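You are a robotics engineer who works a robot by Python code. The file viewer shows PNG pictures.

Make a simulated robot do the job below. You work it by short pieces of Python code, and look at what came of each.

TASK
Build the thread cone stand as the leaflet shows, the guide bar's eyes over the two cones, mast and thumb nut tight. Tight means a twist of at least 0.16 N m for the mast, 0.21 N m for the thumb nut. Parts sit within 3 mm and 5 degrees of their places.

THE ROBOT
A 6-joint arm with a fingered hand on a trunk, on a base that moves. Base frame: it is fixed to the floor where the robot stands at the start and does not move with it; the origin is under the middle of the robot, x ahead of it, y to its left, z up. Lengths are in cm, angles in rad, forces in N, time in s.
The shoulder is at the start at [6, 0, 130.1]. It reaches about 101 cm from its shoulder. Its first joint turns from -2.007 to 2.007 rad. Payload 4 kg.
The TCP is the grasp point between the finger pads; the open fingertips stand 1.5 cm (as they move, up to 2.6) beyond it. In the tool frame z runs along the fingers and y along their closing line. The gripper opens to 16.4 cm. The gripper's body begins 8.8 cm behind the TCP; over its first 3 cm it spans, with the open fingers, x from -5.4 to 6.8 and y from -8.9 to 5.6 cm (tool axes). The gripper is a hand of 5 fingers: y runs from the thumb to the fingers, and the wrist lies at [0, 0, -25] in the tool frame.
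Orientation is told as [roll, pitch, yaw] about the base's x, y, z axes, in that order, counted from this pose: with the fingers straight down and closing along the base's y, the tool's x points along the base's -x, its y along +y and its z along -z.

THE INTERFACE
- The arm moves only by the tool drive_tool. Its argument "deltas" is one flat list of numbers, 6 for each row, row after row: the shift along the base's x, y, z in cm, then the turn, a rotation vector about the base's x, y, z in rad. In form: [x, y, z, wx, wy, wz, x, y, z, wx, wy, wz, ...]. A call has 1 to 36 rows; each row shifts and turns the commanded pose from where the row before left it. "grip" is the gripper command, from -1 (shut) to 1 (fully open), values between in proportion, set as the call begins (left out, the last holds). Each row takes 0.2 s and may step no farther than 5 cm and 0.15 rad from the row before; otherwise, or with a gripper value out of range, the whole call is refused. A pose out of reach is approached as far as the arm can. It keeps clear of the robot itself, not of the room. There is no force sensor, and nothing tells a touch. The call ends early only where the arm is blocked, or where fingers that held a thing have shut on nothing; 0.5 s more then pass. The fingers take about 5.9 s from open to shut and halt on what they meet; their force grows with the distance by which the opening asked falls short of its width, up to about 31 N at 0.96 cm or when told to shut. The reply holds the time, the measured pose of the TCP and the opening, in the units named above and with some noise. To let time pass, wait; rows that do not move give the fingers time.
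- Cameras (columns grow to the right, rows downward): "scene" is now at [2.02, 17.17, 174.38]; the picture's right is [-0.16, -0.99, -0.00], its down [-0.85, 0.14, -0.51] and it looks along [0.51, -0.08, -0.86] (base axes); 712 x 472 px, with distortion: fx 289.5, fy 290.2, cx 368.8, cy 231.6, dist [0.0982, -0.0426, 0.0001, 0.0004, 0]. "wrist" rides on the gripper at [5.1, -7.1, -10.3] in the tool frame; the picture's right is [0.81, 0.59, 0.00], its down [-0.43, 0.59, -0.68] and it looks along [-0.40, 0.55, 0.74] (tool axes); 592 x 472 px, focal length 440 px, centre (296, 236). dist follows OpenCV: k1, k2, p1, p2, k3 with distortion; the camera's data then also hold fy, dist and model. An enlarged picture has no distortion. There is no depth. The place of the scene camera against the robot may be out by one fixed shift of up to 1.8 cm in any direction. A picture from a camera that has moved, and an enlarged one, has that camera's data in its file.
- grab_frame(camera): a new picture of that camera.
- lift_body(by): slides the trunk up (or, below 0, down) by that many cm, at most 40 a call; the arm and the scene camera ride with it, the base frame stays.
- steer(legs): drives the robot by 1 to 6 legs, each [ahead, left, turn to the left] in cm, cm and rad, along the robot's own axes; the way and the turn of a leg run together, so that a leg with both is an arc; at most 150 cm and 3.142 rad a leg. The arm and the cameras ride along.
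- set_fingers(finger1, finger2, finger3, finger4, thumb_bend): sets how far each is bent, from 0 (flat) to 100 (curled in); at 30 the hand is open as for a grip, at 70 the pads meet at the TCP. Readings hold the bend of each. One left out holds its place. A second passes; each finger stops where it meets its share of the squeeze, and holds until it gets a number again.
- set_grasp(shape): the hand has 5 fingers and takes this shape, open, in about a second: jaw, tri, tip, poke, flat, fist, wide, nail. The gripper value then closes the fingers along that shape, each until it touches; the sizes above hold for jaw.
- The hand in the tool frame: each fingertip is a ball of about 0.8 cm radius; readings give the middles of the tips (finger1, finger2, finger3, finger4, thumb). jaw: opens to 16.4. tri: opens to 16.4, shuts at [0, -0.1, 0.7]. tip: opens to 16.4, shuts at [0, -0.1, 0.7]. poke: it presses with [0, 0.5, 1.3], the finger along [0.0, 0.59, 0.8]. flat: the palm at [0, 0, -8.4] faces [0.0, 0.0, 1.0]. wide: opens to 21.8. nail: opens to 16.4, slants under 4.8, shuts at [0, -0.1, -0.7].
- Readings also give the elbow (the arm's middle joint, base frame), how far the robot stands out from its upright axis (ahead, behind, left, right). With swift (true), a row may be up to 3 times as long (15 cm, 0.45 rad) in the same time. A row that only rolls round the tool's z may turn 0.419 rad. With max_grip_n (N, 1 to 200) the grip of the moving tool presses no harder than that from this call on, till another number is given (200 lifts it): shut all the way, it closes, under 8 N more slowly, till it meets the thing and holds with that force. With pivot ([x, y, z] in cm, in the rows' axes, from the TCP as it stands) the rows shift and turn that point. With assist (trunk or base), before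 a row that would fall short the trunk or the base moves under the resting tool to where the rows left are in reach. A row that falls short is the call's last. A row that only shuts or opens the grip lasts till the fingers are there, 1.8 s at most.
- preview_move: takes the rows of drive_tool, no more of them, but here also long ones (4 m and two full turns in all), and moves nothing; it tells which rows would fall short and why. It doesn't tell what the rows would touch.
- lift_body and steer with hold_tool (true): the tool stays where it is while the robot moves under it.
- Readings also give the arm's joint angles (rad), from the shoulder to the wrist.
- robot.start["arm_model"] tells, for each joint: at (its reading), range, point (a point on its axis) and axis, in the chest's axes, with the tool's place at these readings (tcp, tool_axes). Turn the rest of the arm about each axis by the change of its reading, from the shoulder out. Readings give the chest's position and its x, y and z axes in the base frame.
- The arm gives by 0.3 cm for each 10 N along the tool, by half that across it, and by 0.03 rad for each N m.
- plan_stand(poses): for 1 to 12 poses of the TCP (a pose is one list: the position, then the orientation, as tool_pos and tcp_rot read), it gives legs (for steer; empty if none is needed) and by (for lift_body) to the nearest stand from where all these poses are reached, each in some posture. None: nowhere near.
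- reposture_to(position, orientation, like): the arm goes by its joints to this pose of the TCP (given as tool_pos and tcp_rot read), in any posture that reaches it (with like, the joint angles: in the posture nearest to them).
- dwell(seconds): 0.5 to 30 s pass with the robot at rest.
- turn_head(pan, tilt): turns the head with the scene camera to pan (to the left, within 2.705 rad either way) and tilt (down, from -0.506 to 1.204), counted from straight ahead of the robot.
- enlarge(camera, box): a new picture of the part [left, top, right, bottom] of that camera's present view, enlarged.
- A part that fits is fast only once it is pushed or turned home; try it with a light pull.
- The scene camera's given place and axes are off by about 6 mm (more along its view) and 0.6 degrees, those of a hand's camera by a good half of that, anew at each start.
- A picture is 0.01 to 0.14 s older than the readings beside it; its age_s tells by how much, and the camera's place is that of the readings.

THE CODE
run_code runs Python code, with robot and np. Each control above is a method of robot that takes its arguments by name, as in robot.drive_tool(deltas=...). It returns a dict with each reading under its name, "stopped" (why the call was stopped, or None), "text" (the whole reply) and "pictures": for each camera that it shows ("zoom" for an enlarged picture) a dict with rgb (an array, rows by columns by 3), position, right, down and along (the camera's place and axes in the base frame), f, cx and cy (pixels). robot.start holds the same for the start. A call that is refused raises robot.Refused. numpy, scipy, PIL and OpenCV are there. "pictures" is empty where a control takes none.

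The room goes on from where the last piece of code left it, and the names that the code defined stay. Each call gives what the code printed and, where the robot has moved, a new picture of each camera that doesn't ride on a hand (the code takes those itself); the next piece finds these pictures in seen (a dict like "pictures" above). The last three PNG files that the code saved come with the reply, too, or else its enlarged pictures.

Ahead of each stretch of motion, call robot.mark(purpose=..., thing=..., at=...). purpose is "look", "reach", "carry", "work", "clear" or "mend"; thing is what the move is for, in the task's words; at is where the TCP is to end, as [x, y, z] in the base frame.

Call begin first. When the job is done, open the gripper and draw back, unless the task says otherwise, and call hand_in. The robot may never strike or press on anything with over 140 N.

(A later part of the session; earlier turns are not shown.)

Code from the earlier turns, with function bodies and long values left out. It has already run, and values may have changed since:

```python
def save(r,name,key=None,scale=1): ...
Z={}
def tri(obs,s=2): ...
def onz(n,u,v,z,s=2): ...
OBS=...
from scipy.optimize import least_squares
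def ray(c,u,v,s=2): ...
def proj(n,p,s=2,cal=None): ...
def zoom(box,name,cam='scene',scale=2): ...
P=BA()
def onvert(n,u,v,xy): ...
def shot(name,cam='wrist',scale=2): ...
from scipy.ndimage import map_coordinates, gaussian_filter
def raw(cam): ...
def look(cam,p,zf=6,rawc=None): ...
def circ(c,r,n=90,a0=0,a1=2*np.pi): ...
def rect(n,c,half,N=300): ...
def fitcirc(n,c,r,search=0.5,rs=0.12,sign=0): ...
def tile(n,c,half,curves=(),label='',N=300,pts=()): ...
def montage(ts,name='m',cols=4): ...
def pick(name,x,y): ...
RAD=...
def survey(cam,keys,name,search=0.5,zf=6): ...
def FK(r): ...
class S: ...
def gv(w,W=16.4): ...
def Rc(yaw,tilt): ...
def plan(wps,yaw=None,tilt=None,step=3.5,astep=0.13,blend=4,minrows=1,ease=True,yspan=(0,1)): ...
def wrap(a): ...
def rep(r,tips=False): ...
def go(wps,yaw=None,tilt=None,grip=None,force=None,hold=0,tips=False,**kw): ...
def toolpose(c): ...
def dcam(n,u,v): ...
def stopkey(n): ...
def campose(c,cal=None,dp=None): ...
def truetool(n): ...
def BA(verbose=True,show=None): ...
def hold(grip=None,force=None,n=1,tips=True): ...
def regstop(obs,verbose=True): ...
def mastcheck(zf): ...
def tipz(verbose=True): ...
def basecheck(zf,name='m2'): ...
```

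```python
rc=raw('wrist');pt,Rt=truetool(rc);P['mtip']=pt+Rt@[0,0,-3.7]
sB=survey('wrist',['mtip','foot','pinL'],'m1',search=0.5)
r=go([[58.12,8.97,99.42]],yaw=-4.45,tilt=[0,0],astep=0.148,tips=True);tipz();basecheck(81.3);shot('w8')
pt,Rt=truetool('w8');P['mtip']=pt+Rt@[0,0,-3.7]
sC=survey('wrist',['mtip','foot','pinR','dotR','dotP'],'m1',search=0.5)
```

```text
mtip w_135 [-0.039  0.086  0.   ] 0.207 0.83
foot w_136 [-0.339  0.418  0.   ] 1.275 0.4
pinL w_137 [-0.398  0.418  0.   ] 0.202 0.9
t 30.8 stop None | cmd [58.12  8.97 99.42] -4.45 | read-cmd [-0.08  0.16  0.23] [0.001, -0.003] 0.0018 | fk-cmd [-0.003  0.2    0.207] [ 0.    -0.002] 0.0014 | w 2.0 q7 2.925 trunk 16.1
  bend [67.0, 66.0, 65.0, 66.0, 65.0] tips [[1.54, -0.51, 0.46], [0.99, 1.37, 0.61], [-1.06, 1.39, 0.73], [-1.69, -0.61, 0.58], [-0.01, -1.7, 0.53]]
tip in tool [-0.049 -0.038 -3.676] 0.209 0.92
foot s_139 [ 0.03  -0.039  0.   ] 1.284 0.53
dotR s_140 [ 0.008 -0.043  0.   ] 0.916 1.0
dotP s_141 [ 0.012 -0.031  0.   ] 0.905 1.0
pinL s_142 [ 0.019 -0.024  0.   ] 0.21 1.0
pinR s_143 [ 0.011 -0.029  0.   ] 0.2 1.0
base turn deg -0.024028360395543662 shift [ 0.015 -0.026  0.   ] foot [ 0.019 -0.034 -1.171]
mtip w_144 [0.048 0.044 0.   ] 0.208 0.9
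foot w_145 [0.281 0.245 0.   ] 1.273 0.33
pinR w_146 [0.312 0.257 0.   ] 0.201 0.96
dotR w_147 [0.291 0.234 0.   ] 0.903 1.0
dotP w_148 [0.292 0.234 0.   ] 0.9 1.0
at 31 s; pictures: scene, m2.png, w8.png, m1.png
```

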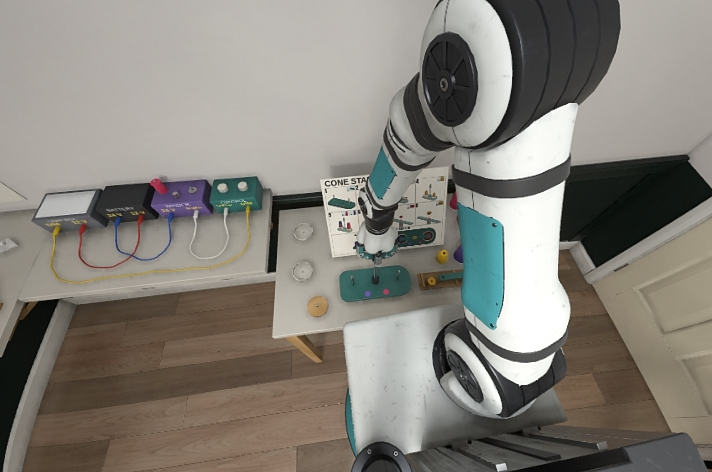

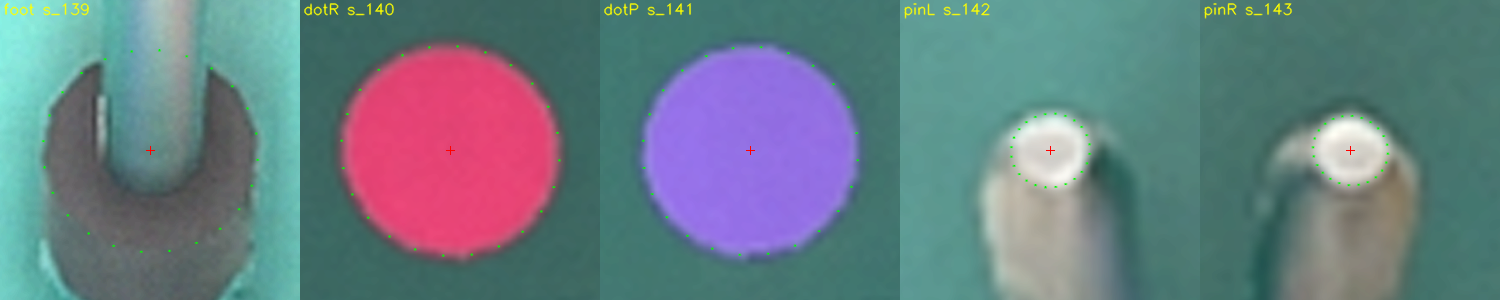

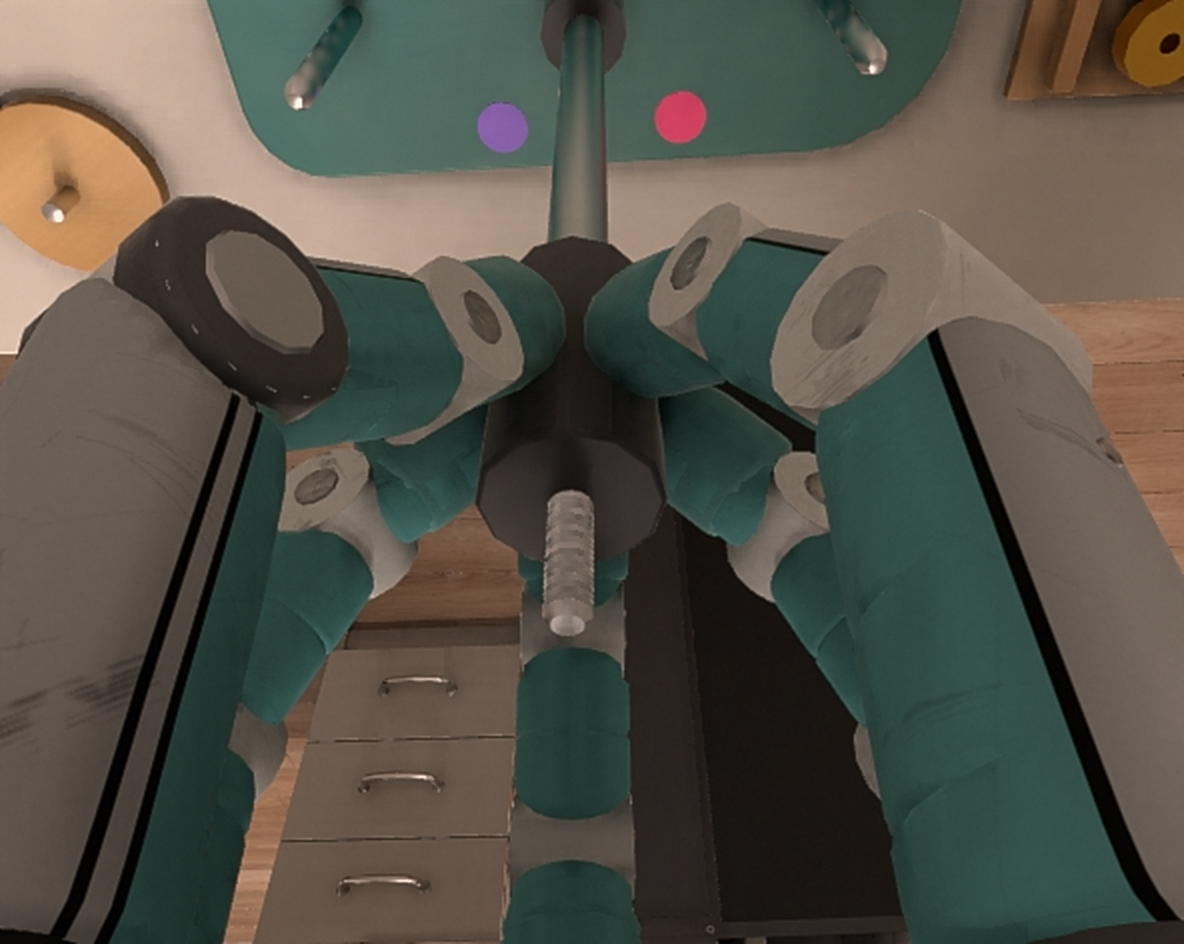

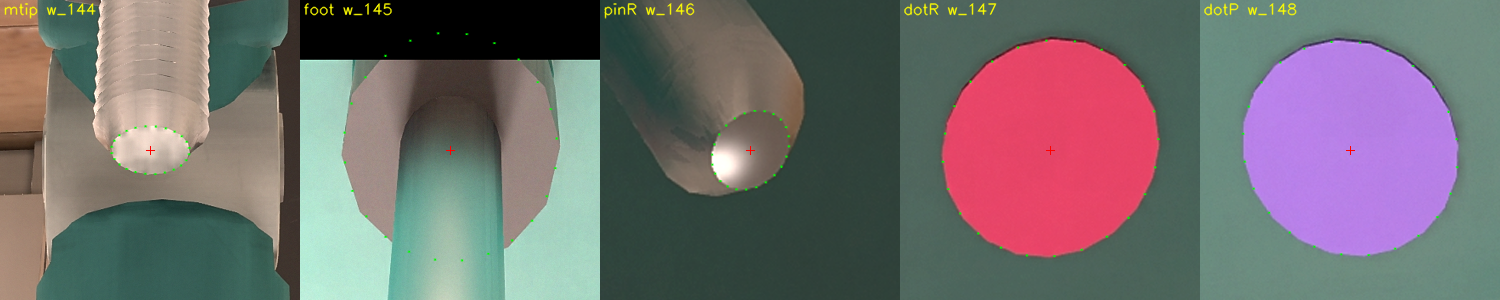

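```python
sC.update(survey('wrist',['pinL','nut'],'m1',search=0.5))
def lifted(o,z,dz): return (o[0],*proj(o[0],onz(*o,z)+[0,0,dz]))
def refit(n,k,g):
    c,rr,q=fitcirc(n,g,RAD[k],0.5,0.12);return (n,*proj(n,c))
sA={'mtip':refit('w_115','mtip',[57.8,9.05,103.38]),'foot':refit('w_116','foot',[58.02,8.84,81.47]),'dotR':refit('w_117','dotR',P['dotR']),'pinL':refit('w_118','pinL',P['pinL'])}
OBS['tipB']=[sA['mtip'],lifted(sB['mtip'],103.33,0.052),lifted(sC['mtip'],103.24,0.137)]
OBS['footB']=[sA['foot'],lifted(sB['foot'],81.42,0.052),lifted(sC['foot'],81.33,0.137)]
for s in (sA,sB,sC):
    for k in s:
        if k not in('mtip','foot'): OBS[k].append(s[k])
BA(show=['mtip0','stud','washer','nut','dish1','tipB','footB','disc','pinL','pinR','dotR','dotP'])
print(P['tipB']-P['footB'],P['mtip0']-P['disc'])
for n in ['w_115','w7','w8']: print(truetool(n)[0],truetool(n)[1][:,2],toolpose(Z[n])[0])
```

```text
pinL w_149 [0.313 0.236 0.   ] 0.202 0.94
nut w_150 [0.267 0.246 0.   ] 0.331 1.0
cost 123.83576270389695 178 [3.485 0.465 0.944]
wrist [0.233 0.122 0.449] [0.604 0.669 0.188] [0.016 0.075 0.098] [1.038 1.016 0.96 ]
scene [-1.076  0.022  0.041] [ 0.056 -2.694 14.723] [0.106 0.122 0.127] [0.954 1.043 0.861]
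p1 [ 0.011 -0.017  0.003] [ 0.161  0.118 -0.026]
wc [ 0.069 -0.089 -0.039] [-0.103  0.483  1.589]
s_17 [-0.003  0.01  -0.001] [-0.087 -0.033  0.013]
w_26 [-0.022 -0.14  -0.06 ] [ 1.508 -0.56  -0.009]
w_145 [0.142 0.033 0.073] [ 0.172  0.429 -1.122]
w_55 [ 0.067  0.036 -0.012] [-0.243  1.502  0.34 ]
s_59 [-0.005  0.006 -0.001] [-0.059 -0.046  0.008]
w_116 [ 0.028  0.058 -0.013] [0.361 0.77  0.281]
w_136 [-0.083  0.055  0.068] [-0.654 -2.361 -0.904]
w_37 [-0.093  0.042  0.004] [-0.335 -0.72  -0.188]
w_50 [-0.147  0.033  0.   ] [-0.339 -0.65   0.173]
s_52 [-0.004  0.001 -0.001] [-0.014 -0.039  0.007]
washer [ 43.047 -31.207  77.232] [0.039 0.042 0.126] [('p3', 0.6), ('wa', 0.5), ('s_1', 0.6), ('w_18', 0.4)]
nut [50.046 -8.82  78.262] [0.032 0.037 0.123] [('p3', 0.2), ('wb', 0.6), ('s_5', 0.1), ('w_22', 0.2), ('w_150', 0.6)]
dotR [53.289  7.209 77.727] [0.033 0.038 0.125] [('p2', 0.7), ('wc', 0.4), ('s_10', 0.9), ('w_27', 0.4), ('w_56', 0.1), ('s_60', 0.4), ('w_117', 0.4), ('w_147', 0.7)]
dotP [55.231 13.332 77.728] [0.036 0.041 0.125] [('p2', 1.2), ('wc', 0.3), ('s_11', 0.2), ('w_28', 0.5), ('w_57', 0.7), ('s_61', 0.2), ('w_148', 0.8)]
stud [57.994  9.094 79.668] [0.036 0.042 0.125] [('p2', 1.1), ('wc', 0.2), ('s_12', 0.5), ('w_29', 0.3)]
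pinR [55.637  1.617 85.186] [0.03  0.037 0.122] [('p2', 1.3), ('wc', 0.6), ('s_13', 0.5), ('w_30', 1.4), ('s_63', 0.2), ('w_146', 1.3)]
pinL [60.356 16.558 85.175] [0.037 0.043 0.122] [('p2', 0.4), ('wc', 0.9), ('s_14', 0.3), ('w_58', 0.5), ('s_62', 0.3), ('w_118', 0.5), ('w_137', 0.8), ('w_149', 1.0)]
dish1 [72.894 31.114 76.551] [0.055 0.061 0.133] [('p1', 0.9), ('wc', 0.5), ('s_15', 0.2), ('w_31', 0.5)]
mtip0 [ 58.673  30.408 101.522] [0.046 0.05  0.125] [('p1', 1.9), ('s_17', 0.8), ('w_37', 0.3), ('w_47', 1.1)]
disc [58.65  30.409 77.015] [0.048 0.053 0.131] [('w_50', 0.0), ('s_52', 0.4), ('p1', 1.6), ('wc', 0.4)]
tipB [ 58.001   9.06  103.338] [0.037 0.038 0.119] [('w_115', 0.9), ('w_135', 1.1), ('w_144', 1.8)]
footB [57.995  9.084 81.177] [0.034 0.04  0.129] [('w_116', 0.7), ('w_136', 0.1), ('w_145', 0.8)]
[ 0.006 -0.024 22.161] [ 0.022 -0.001 24.506]
[58.023  9.    99.698] [-0.008  0.028 -1.   ] [58.071  9.002 99.653]
[58.029  8.993 99.655] [ 0.003  0.008 -1.   ] [57.932  9.103 99.663]
[57.981  9.026 99.589] [-0.003  0.004 -1.   ] [58.102  9.138 99.622]
at 31 s; pictures: m1.png
```

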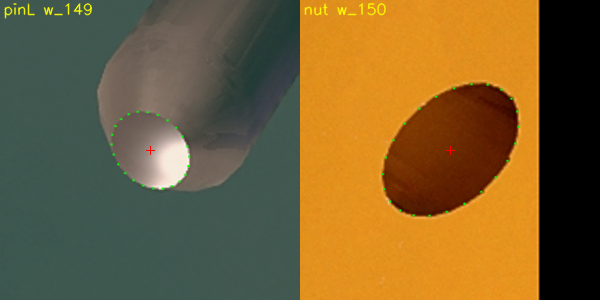

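```python
g=P['stud']-[0,0,1.45];ob=[];ts=[]
for n in ['p2','wc','s_12','w_29']:
    c,rr,q=fitcirc(n,g,1.25,0.15,0.06);print(n,c,rr,q);ob.append((n,*proj(n,c)))
    ts.append(tile(n,g,2,[circ(P['stud']-[0,0,1.4],1.3,36),circ(P['stud']-[0,0,1.4],0.4,18),circ(P['stud']-[0,0,2.0],1.3,36),circ(P['stud'],0.3,18)],N=500))
print(tri(ob)[0]-P['stud'])
f=P['footB']-[0,0,0.137]
n=look('scene',f,6);ts.append(tile(n,f-[0,0,1.5],2.4,[circ(f,1.3,36),circ(f-[0,0,2.4],1.3,36)],N=500));ts.append(tile(n,f-[0,0,1.5],2.4,[],N=500))
montage(ts,'m1',3)
```

```text
p2 [57.966  9.095 78.218] 1.2814136606803297 0.5138888888888888
wc [57.965  9.088 78.218] 1.2588894581603987 0.4027777777777778
s_12 [57.989  9.106 78.218] 1.2851484938953923 0.8611111111111112
w_29 [57.97   9.111 78.218] 1.2627273629442277 0.4305555555555556
[-0.02   0.008 -1.452]
at 31 s; pictures: m1.png
```

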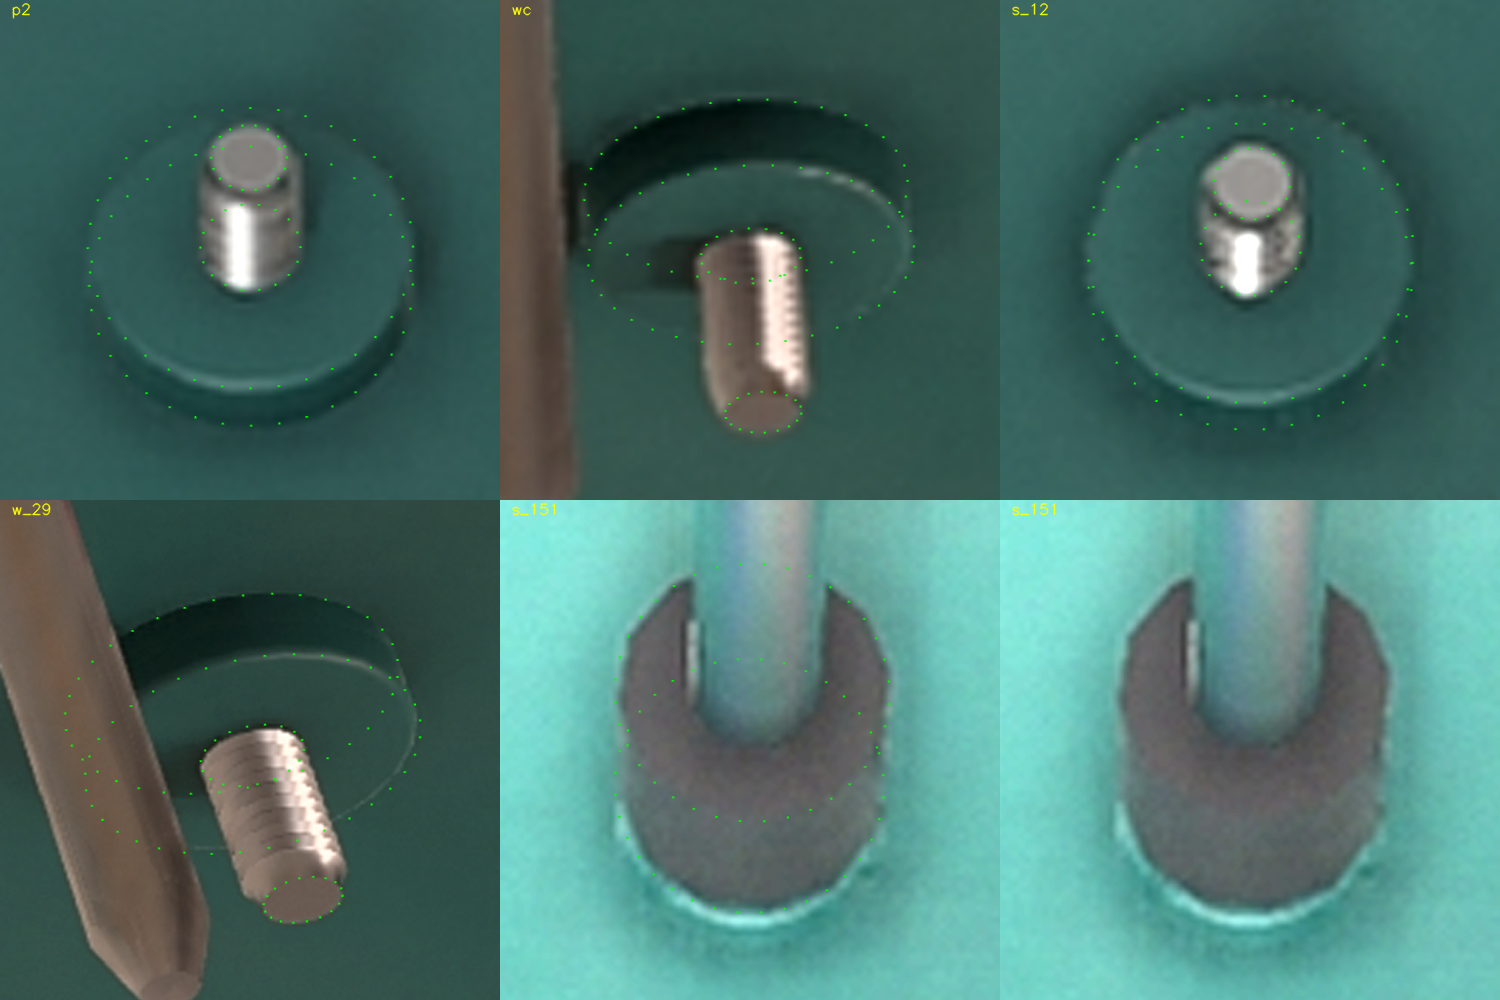

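```python
def roll(yaw,astep=0.4,**kw): return go([S.pos],yaw=yaw,astep=astep,**kw)
hold(gv(3.7));tipz()
roll(1.44);tipz()
hold(-1,force=15);tipz()
roll(-4.47,0.33,tips=True);tipz();basecheck(80.9);shot('w9')
```

```text
t 32.1 stop None | cmd [58.12  8.97 99.42] -4.45 | read-cmd [ 0.11  0.02 -0.07] [0.0, 0.0] 0.0008 | fk-cmd [0.152 0.094 0.128] [0.    0.001] 0.0016 | w 3.84 q7 2.937 trunk 16.1
  bend [61.0, 61.0, 61.0, 61.0, 60.0] tips [[2.52, -0.83, 0.72], [1.59, 2.12, 0.69], [-1.6, 2.23, 0.62], [-2.58, -0.75, 0.78], [-0.04, -2.71, 0.63]]
tip in tool [-0.048 -0.038 -3.977] 0.207 0.82
t 35.9 stop None | cmd [58.12  8.97 99.42] 1.44 | read-cmd [ 0.08  0.19 -0.1 ] [0.004, 0.004] -0.002 | fk-cmd [0.048 0.266 0.087] [0.005 0.004] -0.0036 | w 3.79 q7 -2.937 trunk 16.1
tip in tool [ 0.095  0.071 -3.9  ] 0.207 0.88
t 37.4 stop None | cmd [58.12  8.97 99.42] 1.44 | read-cmd [ 0.03  0.23 -0.04] [0.008, 0.002] -0.005 | fk-cmd [0.013 0.235 0.045] [0.006 0.003] -0.0064 | w 1.93 q7 -2.939 trunk 16.1
  bend [65.0, 65.0, 65.0, 65.0, 65.0] tips [[1.69, -0.52, 0.55], [1.09, 1.54, 0.72], [-1.19, 1.49, 0.66], [-1.58, -0.63, 0.71], [0.0, -1.66, 0.57]]
tip in tool [ 0.077  0.058 -3.897] 0.21 0.94
t 41.9 stop None | cmd [58.12  8.97 99.42] -4.47 | read-cmd [ 0.18  0.24 -0.11] [0.006, -0.004] -0.0112 | fk-cmd [ 0.005  0.292 -0.247] [ 0.006 -0.002] -0.0098 | w 1.87 q7 2.96 trunk 16.1
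  bend [66.0, 65.0, 64.0, 65.0, 65.0] tips [[1.54, -0.5, 0.63], [1.0, 1.48, 0.64], [-1.24, 1.48, 0.78], [-1.68, -0.51, 0.74], [0.0, -1.66, 0.57]]
tip in tool [ 0.017  0.013 -3.897] 0.211 0.92
foot s_156 [ 0.023 -0.054  0.   ] 1.279 0.5
dotR s_157 [ 0.02  -0.054  0.   ] 0.915 1.0
dotP s_158 [ 0.023 -0.046  0.   ] 0.905 1.0
pinL s_159 [ 0.024 -0.054  0.   ] 0.206 1.0
pinR s_160 [ 0.019 -0.039  0.   ] 0.207 1.0
base turn deg -0.03649008914262629 shift [ 0.022 -0.046  0.   ] foot [ 0.023 -0.054 -1.268]
at 42 s; pictures: scene, m2.png, w9.png
```

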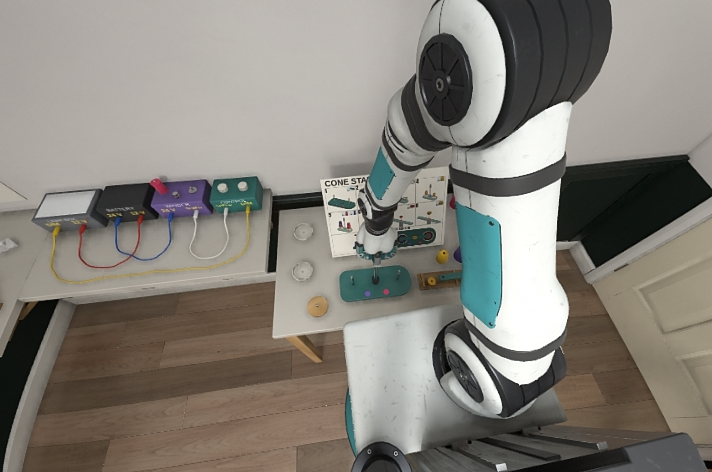

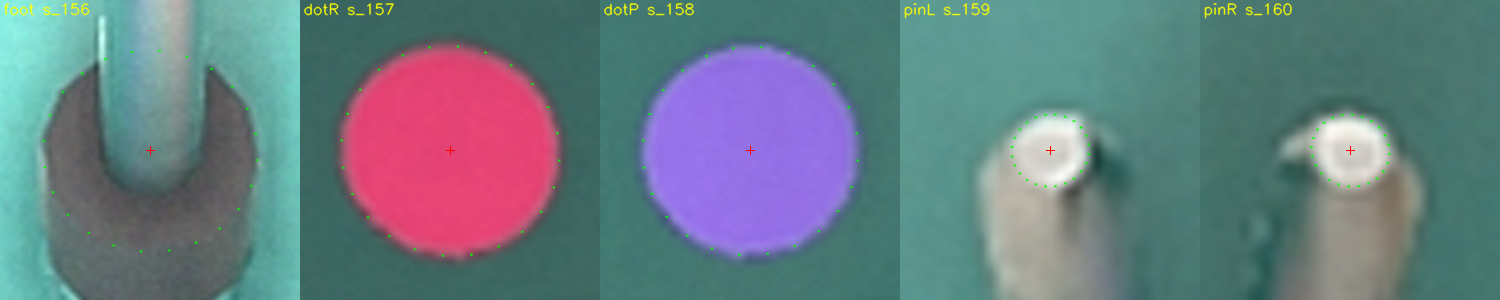

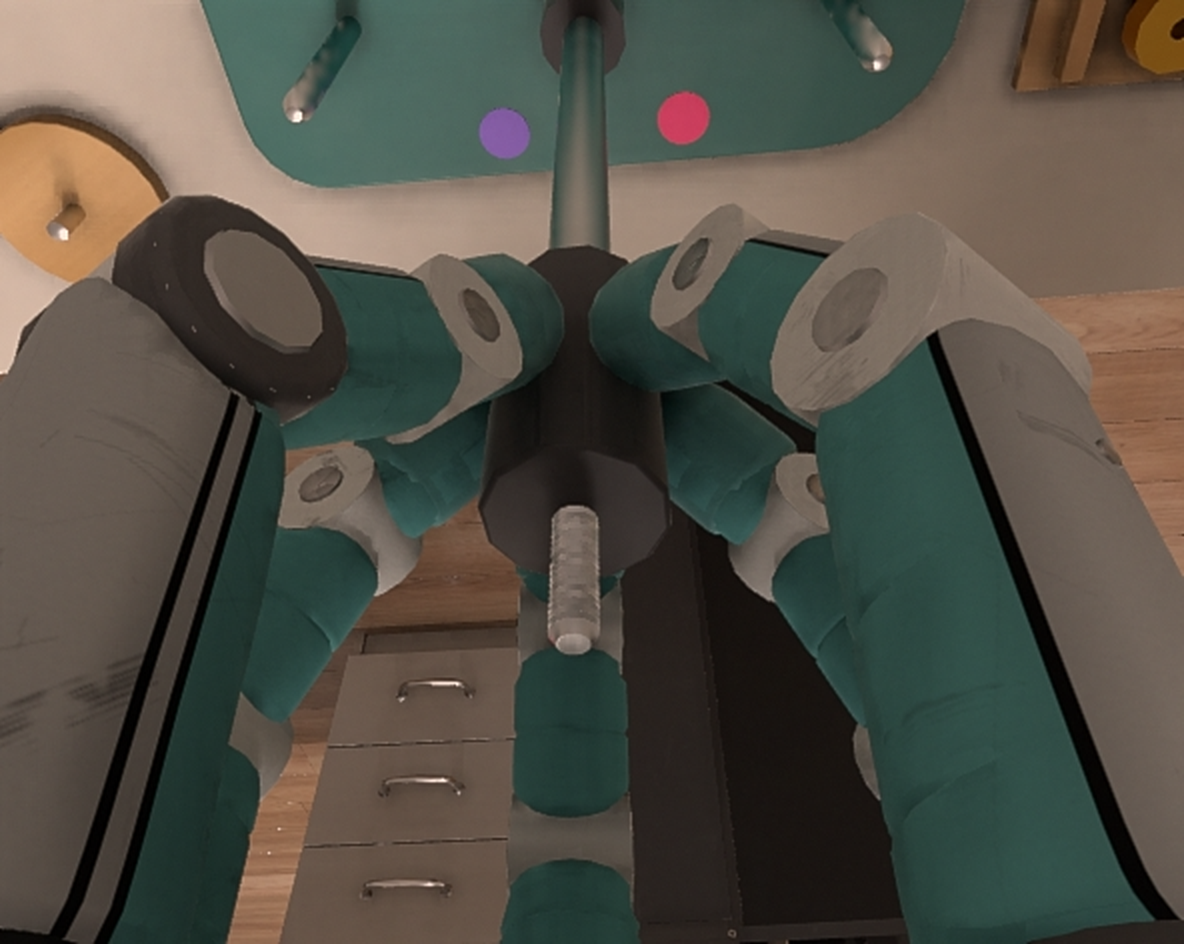

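```python
go([[58.05,9.03,99.35]],grip=gv(3.7),hold=2,tips=True)
roll(1.44);tipz()
hold(-1,force=12);tipz();shot('w10')
roll(-3.6,0.33,tips=True);tipz();basecheck(80.8);shot('w11')
```

```text
t 43.2 stop None | cmd [58.05  9.03 99.35] -4.47 | read-cmd [0.25 0.06 0.13] [0.004, 0.001] -0.0032 | fk-cmd [ 0.195  0.093 -0.028] [0.005 0.001] -0.0027 | w 3.84 q7 2.969 trunk 16.1
  bend [61.0, 61.0, 60.0, 61.0, 61.0] tips [[2.5, -0.89, 0.6], [1.56, 2.19, 0.58], [-1.72, 2.22, 0.65], [-2.58, -0.95, 0.68], [0.01, -2.57, 0.61]]
t 47.1 stop None | cmd [58.05  9.03 99.35] 1.44 | read-cmd [0.11 0.25 0.04] [-0.002, 0.0] -0.001 | fk-cmd [0.163 0.199 0.058] [-0.001  0.   ] -0.0023 | w 3.84 q7 -2.944 trunk 16.1
tip in tool [ 0.082  0.061 -3.682] 0.202 0.94
t 48.7 stop None | cmd [58.05  9.03 99.35] 1.44 | read-cmd [0.19 0.26 0.01] [-0.001, 0.0] -0.006 | fk-cmd [0.201 0.221 0.021] [-0.001  0.   ] -0.0033 | w 2.28 q7 -2.943 trunk 16.1
  bend [65.0, 65.0, 65.0, 66.0, 65.0] tips [[1.68, -0.55, 0.52], [1.17, 1.45, 0.57], [-1.15, 1.56, 0.65], [-1.77, -0.59, 0.68], [0.01, -1.68, 0.69]]
tip in tool [ 0.072  0.054 -3.698] 0.203 0.67
t 52.9 stop None | cmd [58.05  9.03 99.35] -3.6 | read-cmd [-0.01  0.07 -0.04] [0.001, -0.001] -0.0112 | fk-cmd [-0.095  0.398  0.058] [0.002 0.001] -0.0104 | w 2.3 q7 2.107 trunk 16.1
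  bend [66.0, 65.0, 65.0, 66.0, 64.0] tips [[1.68, -0.55, 0.52], [1.17, 1.45, 0.57], [-1.15, 1.56, 0.65], [-1.77, -0.59, 0.68], [0.01, -1.68, 0.69]]
tip in tool [ 0.031  0.024 -3.698] 0.202 0.76
foot s_164 [ 0.013 -0.045  0.   ] 1.282 0.5
dotR s_165 [ 0.019 -0.052  0.   ] 0.916 1.0
dotP s_166 [ 0.021 -0.039  0.   ] 0.906 1.0
pinL s_167 [ 0.022 -0.044  0.   ] 0.208 0.93
pinR s_168 [ 0.017 -0.043  0.   ] 0.205 0.94
base turn deg -0.01899371720394786 shift [ 0.02  -0.044  0.   ] foot [ 0.022 -0.05  -1.394]
at 53 s; pictures: scene, w10.png, m2.png, w11.png
```

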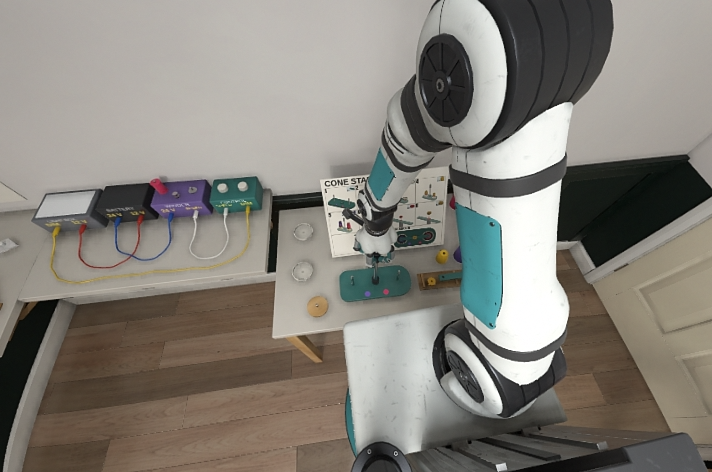

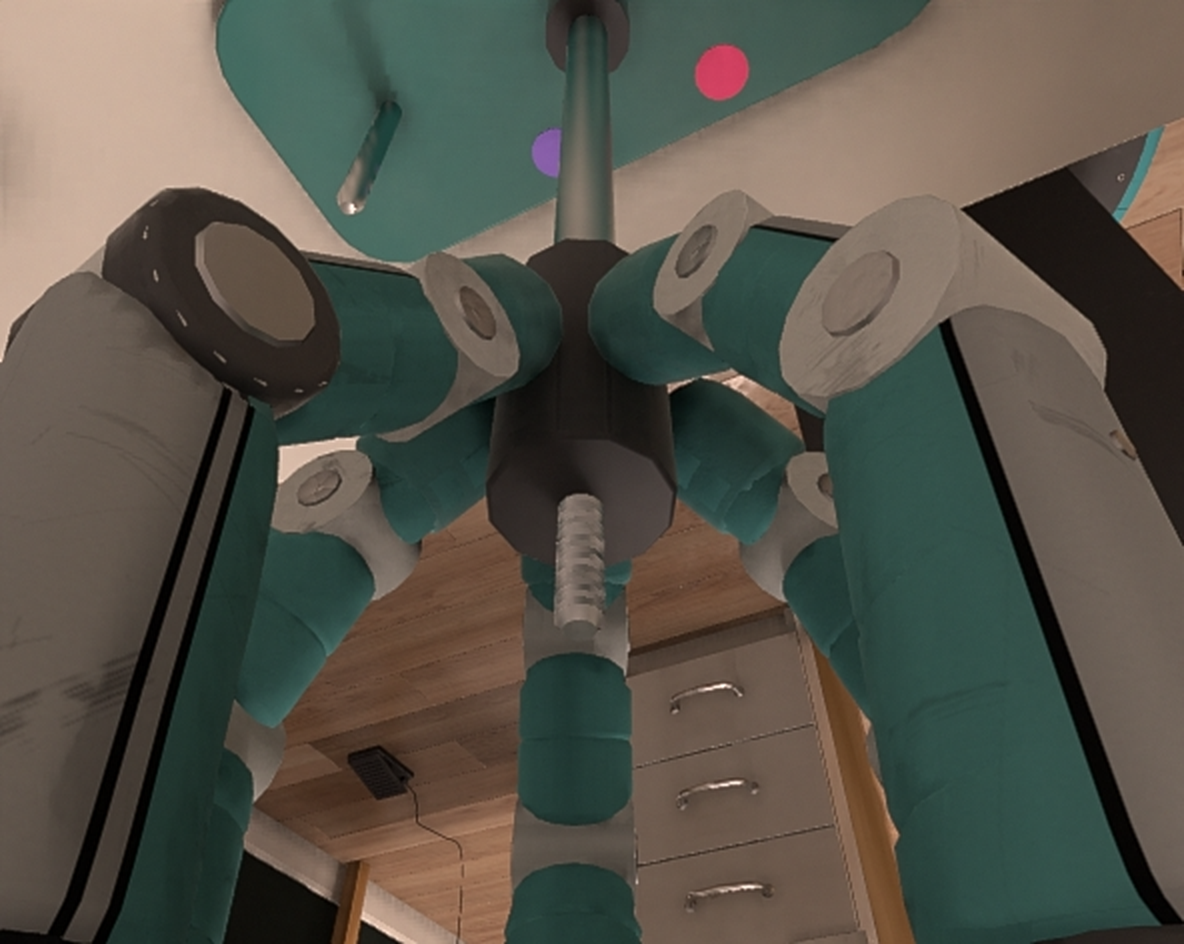

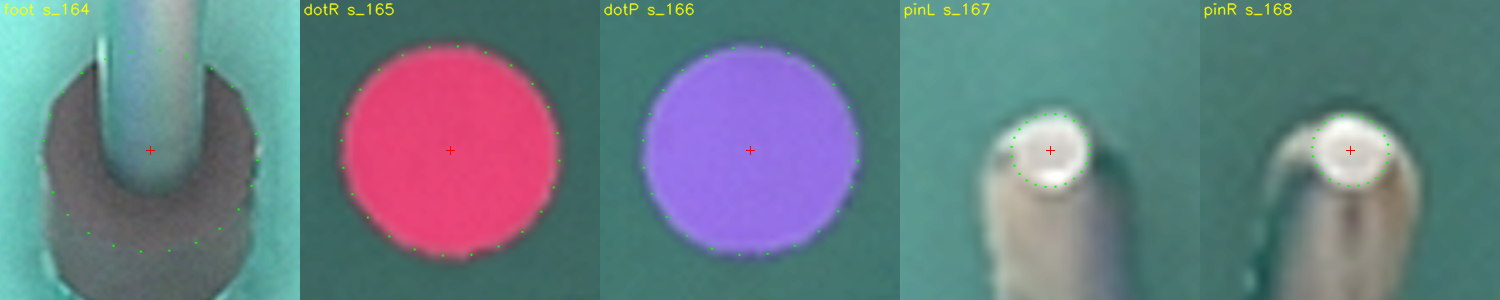

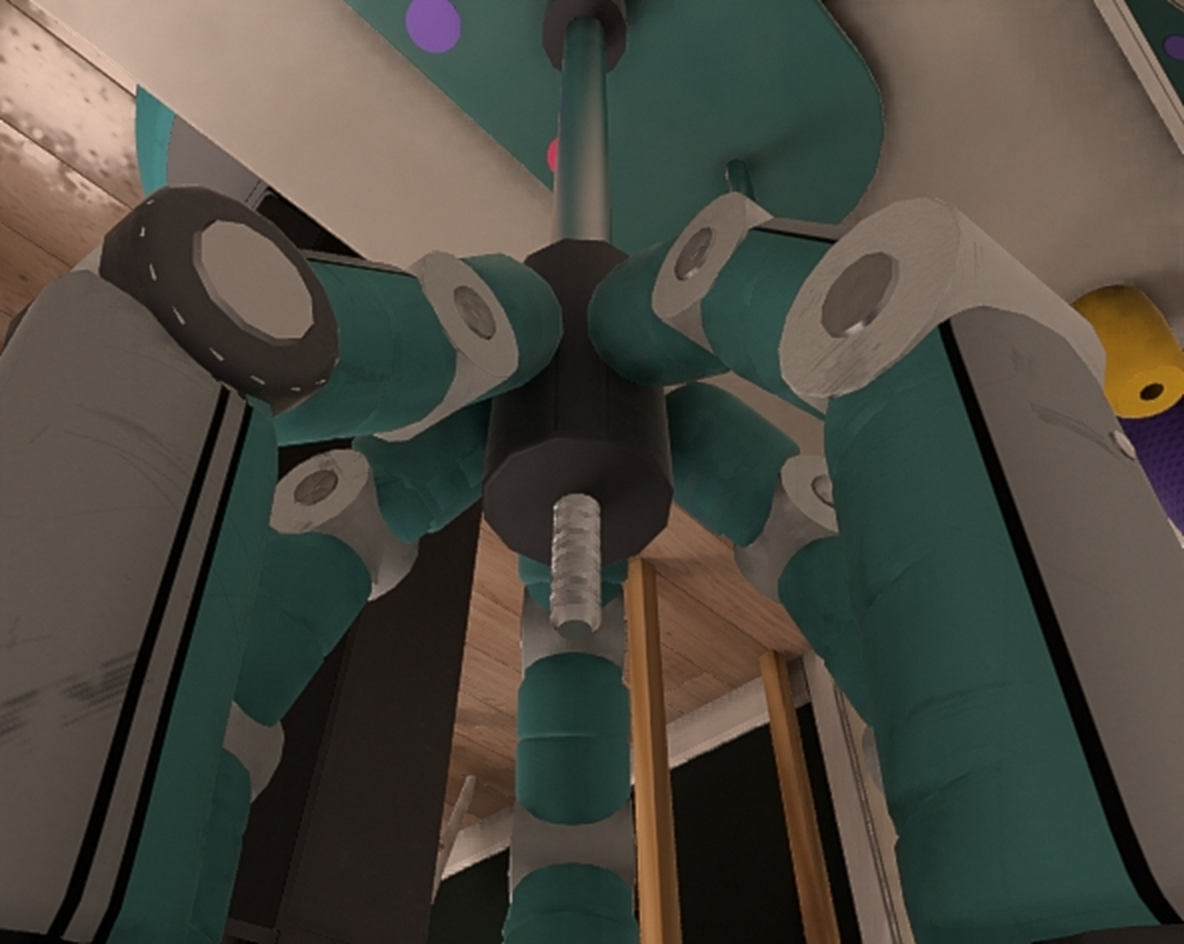

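```python
def polyfit(n,c,R,N=12,search=0.25):
    c,rr,q=fitcirc(n,c,R*0.98,search,0.03);half=R+0.3;M=500;res=2*half/M
    im=gaussian_filter(np.sqrt(rect(n,c,half,M).astype(float)+10),(1.5,1.5,0));gy,gx=np.gradient(im,axis=(0,1));G=np.sqrt((gx**2+gy**2).sum(2))
    t=np.linspace(0,2*np.pi,360,endpoint=False);d=np.linspace(rr-0.08,rr+0.08,65);pts=[];thr=np.percentile(G,96)
    for a in t:
        X=d*np.cos(a);Y=d*np.sin(a);v=map_coordinates(G,[(half-X)/res-.5,(half-Y)/res-.5],order=1);k=v.argmax()
        if 0<k<64 and v[k]>thr: pts.append([X[k],Y[k]])
    pts=np.array(pts)
    def f(x):
        e=pts-x[:2];a=(np.arctan2(e[:,1],e[:,0])-x[3])%(2*np.pi/N)-np.pi/N;return np.hypot(*e.T)*np.cos(a)-x[2]*np.cos(np.pi/N)
    b=min((least_squares(f,[0,0,R,p],loss='cauchy',f_scale=0.005) for p in np.arange(4)*np.pi/2/N),key=lambda s:s.cost)
    return c+[*b.x[:2],0],b.x[2],b.x[3]%(2*np.pi/N),(np.abs(b.fun)<0.008).sum()
def mastphase(zf=80.75):
    rc=raw('wrist');pt,Rt=truetool(rc);g=np.array([*P['stud'][:2],zf]);n=look('wrist',g,6,rc);c,R,ph,k=polyfit(n,g,1.3,search=0.4)
    yaw=np.arctan2(-Rt[1,0],-Rt[0,0]);print('phase in hand deg',round(np.degrees(ph-yaw)%30,1),'world',round(np.degrees(ph),1),'R',round(R,3),k)
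mastphase()
roll(-4.47,0.3,tips=True);mastphase();basecheck(80.75)
```

```text
phase in hand deg 5.7 world 8.8 R 1.312 189
t 54.3 stop None | cmd [58.05  9.03 99.35] -4.47 | read-cmd [ 0.08  0.2  -0.16] [0.001, 0.004] -0.0132 | fk-cmd [0.014 0.344 0.034] [0.001 0.005] -0.011 | w 2.3 q7 2.986 trunk 16.1
  bend [66.0, 65.0, 65.0, 66.0, 64.0] tips [[1.68, -0.55, 0.52], [1.04, 1.56, 0.57], [-1.15, 1.56, 0.65], [-1.77, -0.59, 0.68], [0.01, -1.68, 0.69]]
phase in hand deg 5.9 world 19.1 R 1.306 197
foot s_171 [ 0.036 -0.062  0.   ] 1.279 0.54
dotR s_172 [ 0.014 -0.058  0.   ] 0.917 1.0
dotP s_173 [ 0.016 -0.047  0.   ] 0.907 1.0
pinL s_174 [ 0.016 -0.056  0.   ] 0.204 1.0
pinR s_175 [ 0.012 -0.047  0.   ] 0.203 1.0
base turn deg -0.02272411285560278 shift [ 0.014 -0.051  0.   ] foot [ 0.019 -0.054 -1.37 ]
at 54 s; pictures: scene, m2.png
```

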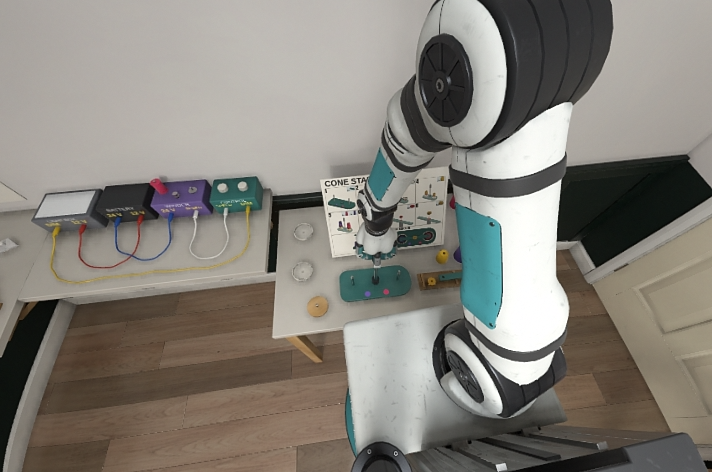

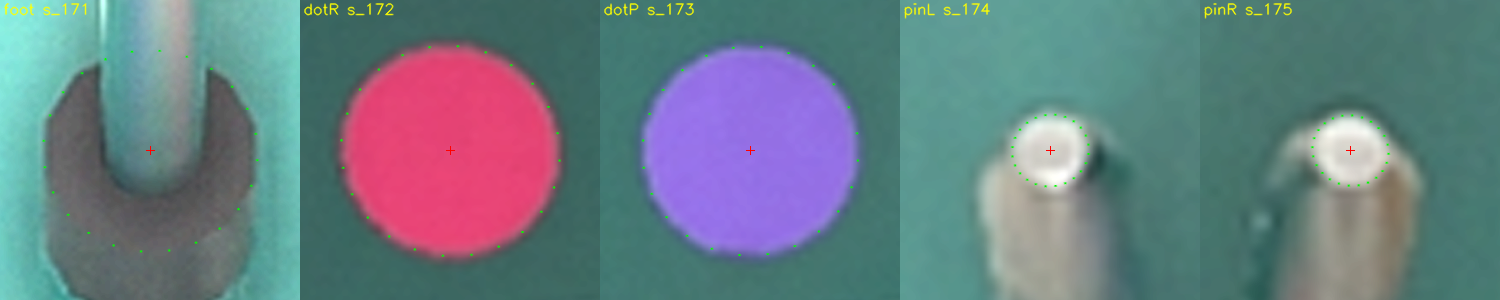

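```python
import io,contextlib
def quiet(f,*a,**k):
    with contextlib.redirect_stdout(io.StringIO()): return f(*a,**k)
def mastphase(zf=80.75):
    rc=raw('wrist');pt,Rt=truetool(rc);g=np.array([*P['stud'][:2],zf]);n=look('wrist',g,6,rc);c,R,ph,k=polyfit(n,g,1.3,search=0.4)
    yaw=np.arctan2(-Rt[1,0],-Rt[0,0]);print('phase in hand deg',round(np.degrees(ph-yaw)%30,1),'world',round(np.degrees(ph),1),'R',round(R,3),k);return np.degrees(ph-yaw)%30
def baseturn(keys=('pinL','pinR')):
    s5=quiet(survey,'scene',list(keys),'m2',search=0.6);q={k:onz(*s5[k],P[k][2]) for k in s5};a,b=keys;d=q[a]-q[b];d0=P[a]-P[b]
    t=np.degrees(np.arctan2(d[1],d[0])-np.arctan2(d0[1],d0[0]));print('base turn',round(t,2),(q[a]+q[b]-P[a]-P[b])/2);return t
go([[58.0,9.03,99.3]],grip=gv(3.7),hold=2)
roll(1.44)
hold(-1,force=12);ph0=mastphase();shot('w10')
for i in range(7):
    roll(S.yaw-0.8,0.28);ph=mastphase();t=baseturn(('dotP','dotR'))
    if abs((ph-ph0+15)%30-15)>1.5 or abs(t)>0.5: break
shot('w11');print(S.last['fingertips'])
```

```text
t 55.8 stop None | cmd [58.    9.03 99.3 ] -4.47 | read-cmd [0.27 0.13 0.15] [0.0, 0.004] -0.0062 | fk-cmd [0.08  0.143 0.039] [0.    0.006] -0.0063 | w 3.67 q7 2.986 trunk 16.1
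t 59.6 stop None | cmd [58.    9.03 99.3 ] 1.44 | read-cmd [0.08 0.11 0.05] [0.006, 0.002] -0.006 | fk-cmd [0.032 0.267 0.073] [0.004 0.002] -0.0044 | w 3.67 q7 -2.939 trunk 16.1
t 61.2 stop None | cmd [58.    9.03 99.3 ] 1.44 | read-cmd [0.13 0.13 0.05] [0.007, 0.002] -0.007 | fk-cmd [0.04  0.25  0.069] [0.004 0.003] -0.0056 | w 1.92 q7 -2.936 trunk 16.1
  bend [65.0, 65.0, 65.0, 65.0, 66.0] tips [[1.67, -0.5, 0.69], [1.09, 1.6, 0.59], [-1.14, 1.65, 0.67], [-1.66, -0.53, 0.75], [-0.04, -1.71, 0.64]]
phase in hand deg 26.8 world 19.0 R 1.312 153
t 62.5 stop None | cmd [58.    9.03 99.3 ] 0.64 | read-cmd [0.15 0.13 0.05] [0.003, 0.009] -0.01 | fk-cmd [0.072 0.129 0.016] [0.002 0.006] -0.0114 | w 1.92 q7 -2.136 trunk 16.1
phase in hand deg 26.3 world 2.3 R 1.307 198
base turn 0.04 [ 0.022 -0.046  0.   ]
t 63.7 stop None | cmd [58.    9.03 99.3 ] -0.16 | read-cmd [0.1  0.11 0.02] [0.001, 0.003] -0.003 | fk-cmd [-0.054  0.131 -0.018] [0.001 0.003] -0.0039 | w 1.92 q7 -1.354 trunk 16.1
phase in hand deg 26.2 world 16.8 R 1.303 179
base turn 0.01 [ 0.03  -0.054  0.   ]
t 65.2 stop None | cmd [58.    9.03 99.3 ] -0.96 | read-cmd [0.08 0.13 0.02] [0.0, 0.006] -0.007 | fk-cmd [-0.065  0.141 -0.015] [-0.001  0.004] -0.0066 | w 1.9 q7 -0.557 trunk 16.1
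phase in hand deg 26.9 world 1.6 R 1.31 172
base turn 0.01 [ 0.025 -0.051  0.   ]
t 66.5 stop None | cmd [58.    9.03 99.3 ] -1.76 | read-cmd [0.09 0.18 0.01] [0.0, -0.002] -0.01 | fk-cmd [-0.031  0.196  0.018] [ 0.001 -0.001] -0.0094 | w 1.9 q7 0.264 trunk 16.1
phase in hand deg 26.7 world 15.3 R 1.308 188
base turn 0.0 [ 0.028 -0.056  0.   ]
t 67.8 stop None | cmd [58.    9.03 99.3 ] -2.56 | read-cmd [0.1  0.23 0.  ] [0.004, -0.002] -0.007 | fk-cmd [-0.013  0.246  0.015] [0.003 0.   ] -0.0066 | w 1.9 q7 1.066 trunk 16.1
phase in hand deg 26.0 world 29.0 R 1.309 159
base turn 0.02 [ 0.026 -0.05   0.   ]
t 69.0 stop None | cmd [58.    9.03 99.3 ] -3.36 | read-cmd [0.11 0.08 0.03] [0.004, -0.001] -0.0072 | fk-cmd [-0.057  0.266 -0.05 ] [ 0.004 -0.001] -0.0067 | w 1.9 q7 1.869 trunk 16.1
phase in hand deg 25.5 world 12.6 R 1.305 185
base turn 0.01 [ 0.031 -0.049  0.   ]
t 70.3 stop None | cmd [58.    9.03 99.3 ] -4.16 | read-cmd [0.14 0.06 0.02] [0.001, -0.004] -0.0052 | fk-cmd [-0.017  0.275 -0.023] [ 0.003 -0.003] -0.003 | w 1.9 q7 2.649 trunk 16.1
phase in hand deg 25.3 world 26.7 R 1.31 137
base turn 0.05 [ 0.029 -0.051  0.   ]
[[1.77, -0.7, 0.69], [1.12, 1.45, 0.71], [-1.04, 1.58, 0.67], [-1.68, -0.52, 0.73], [0.02, -1.77, 0.67]]
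at 70 s; pictures: scene, w10.png, m2.png, w11.png
```

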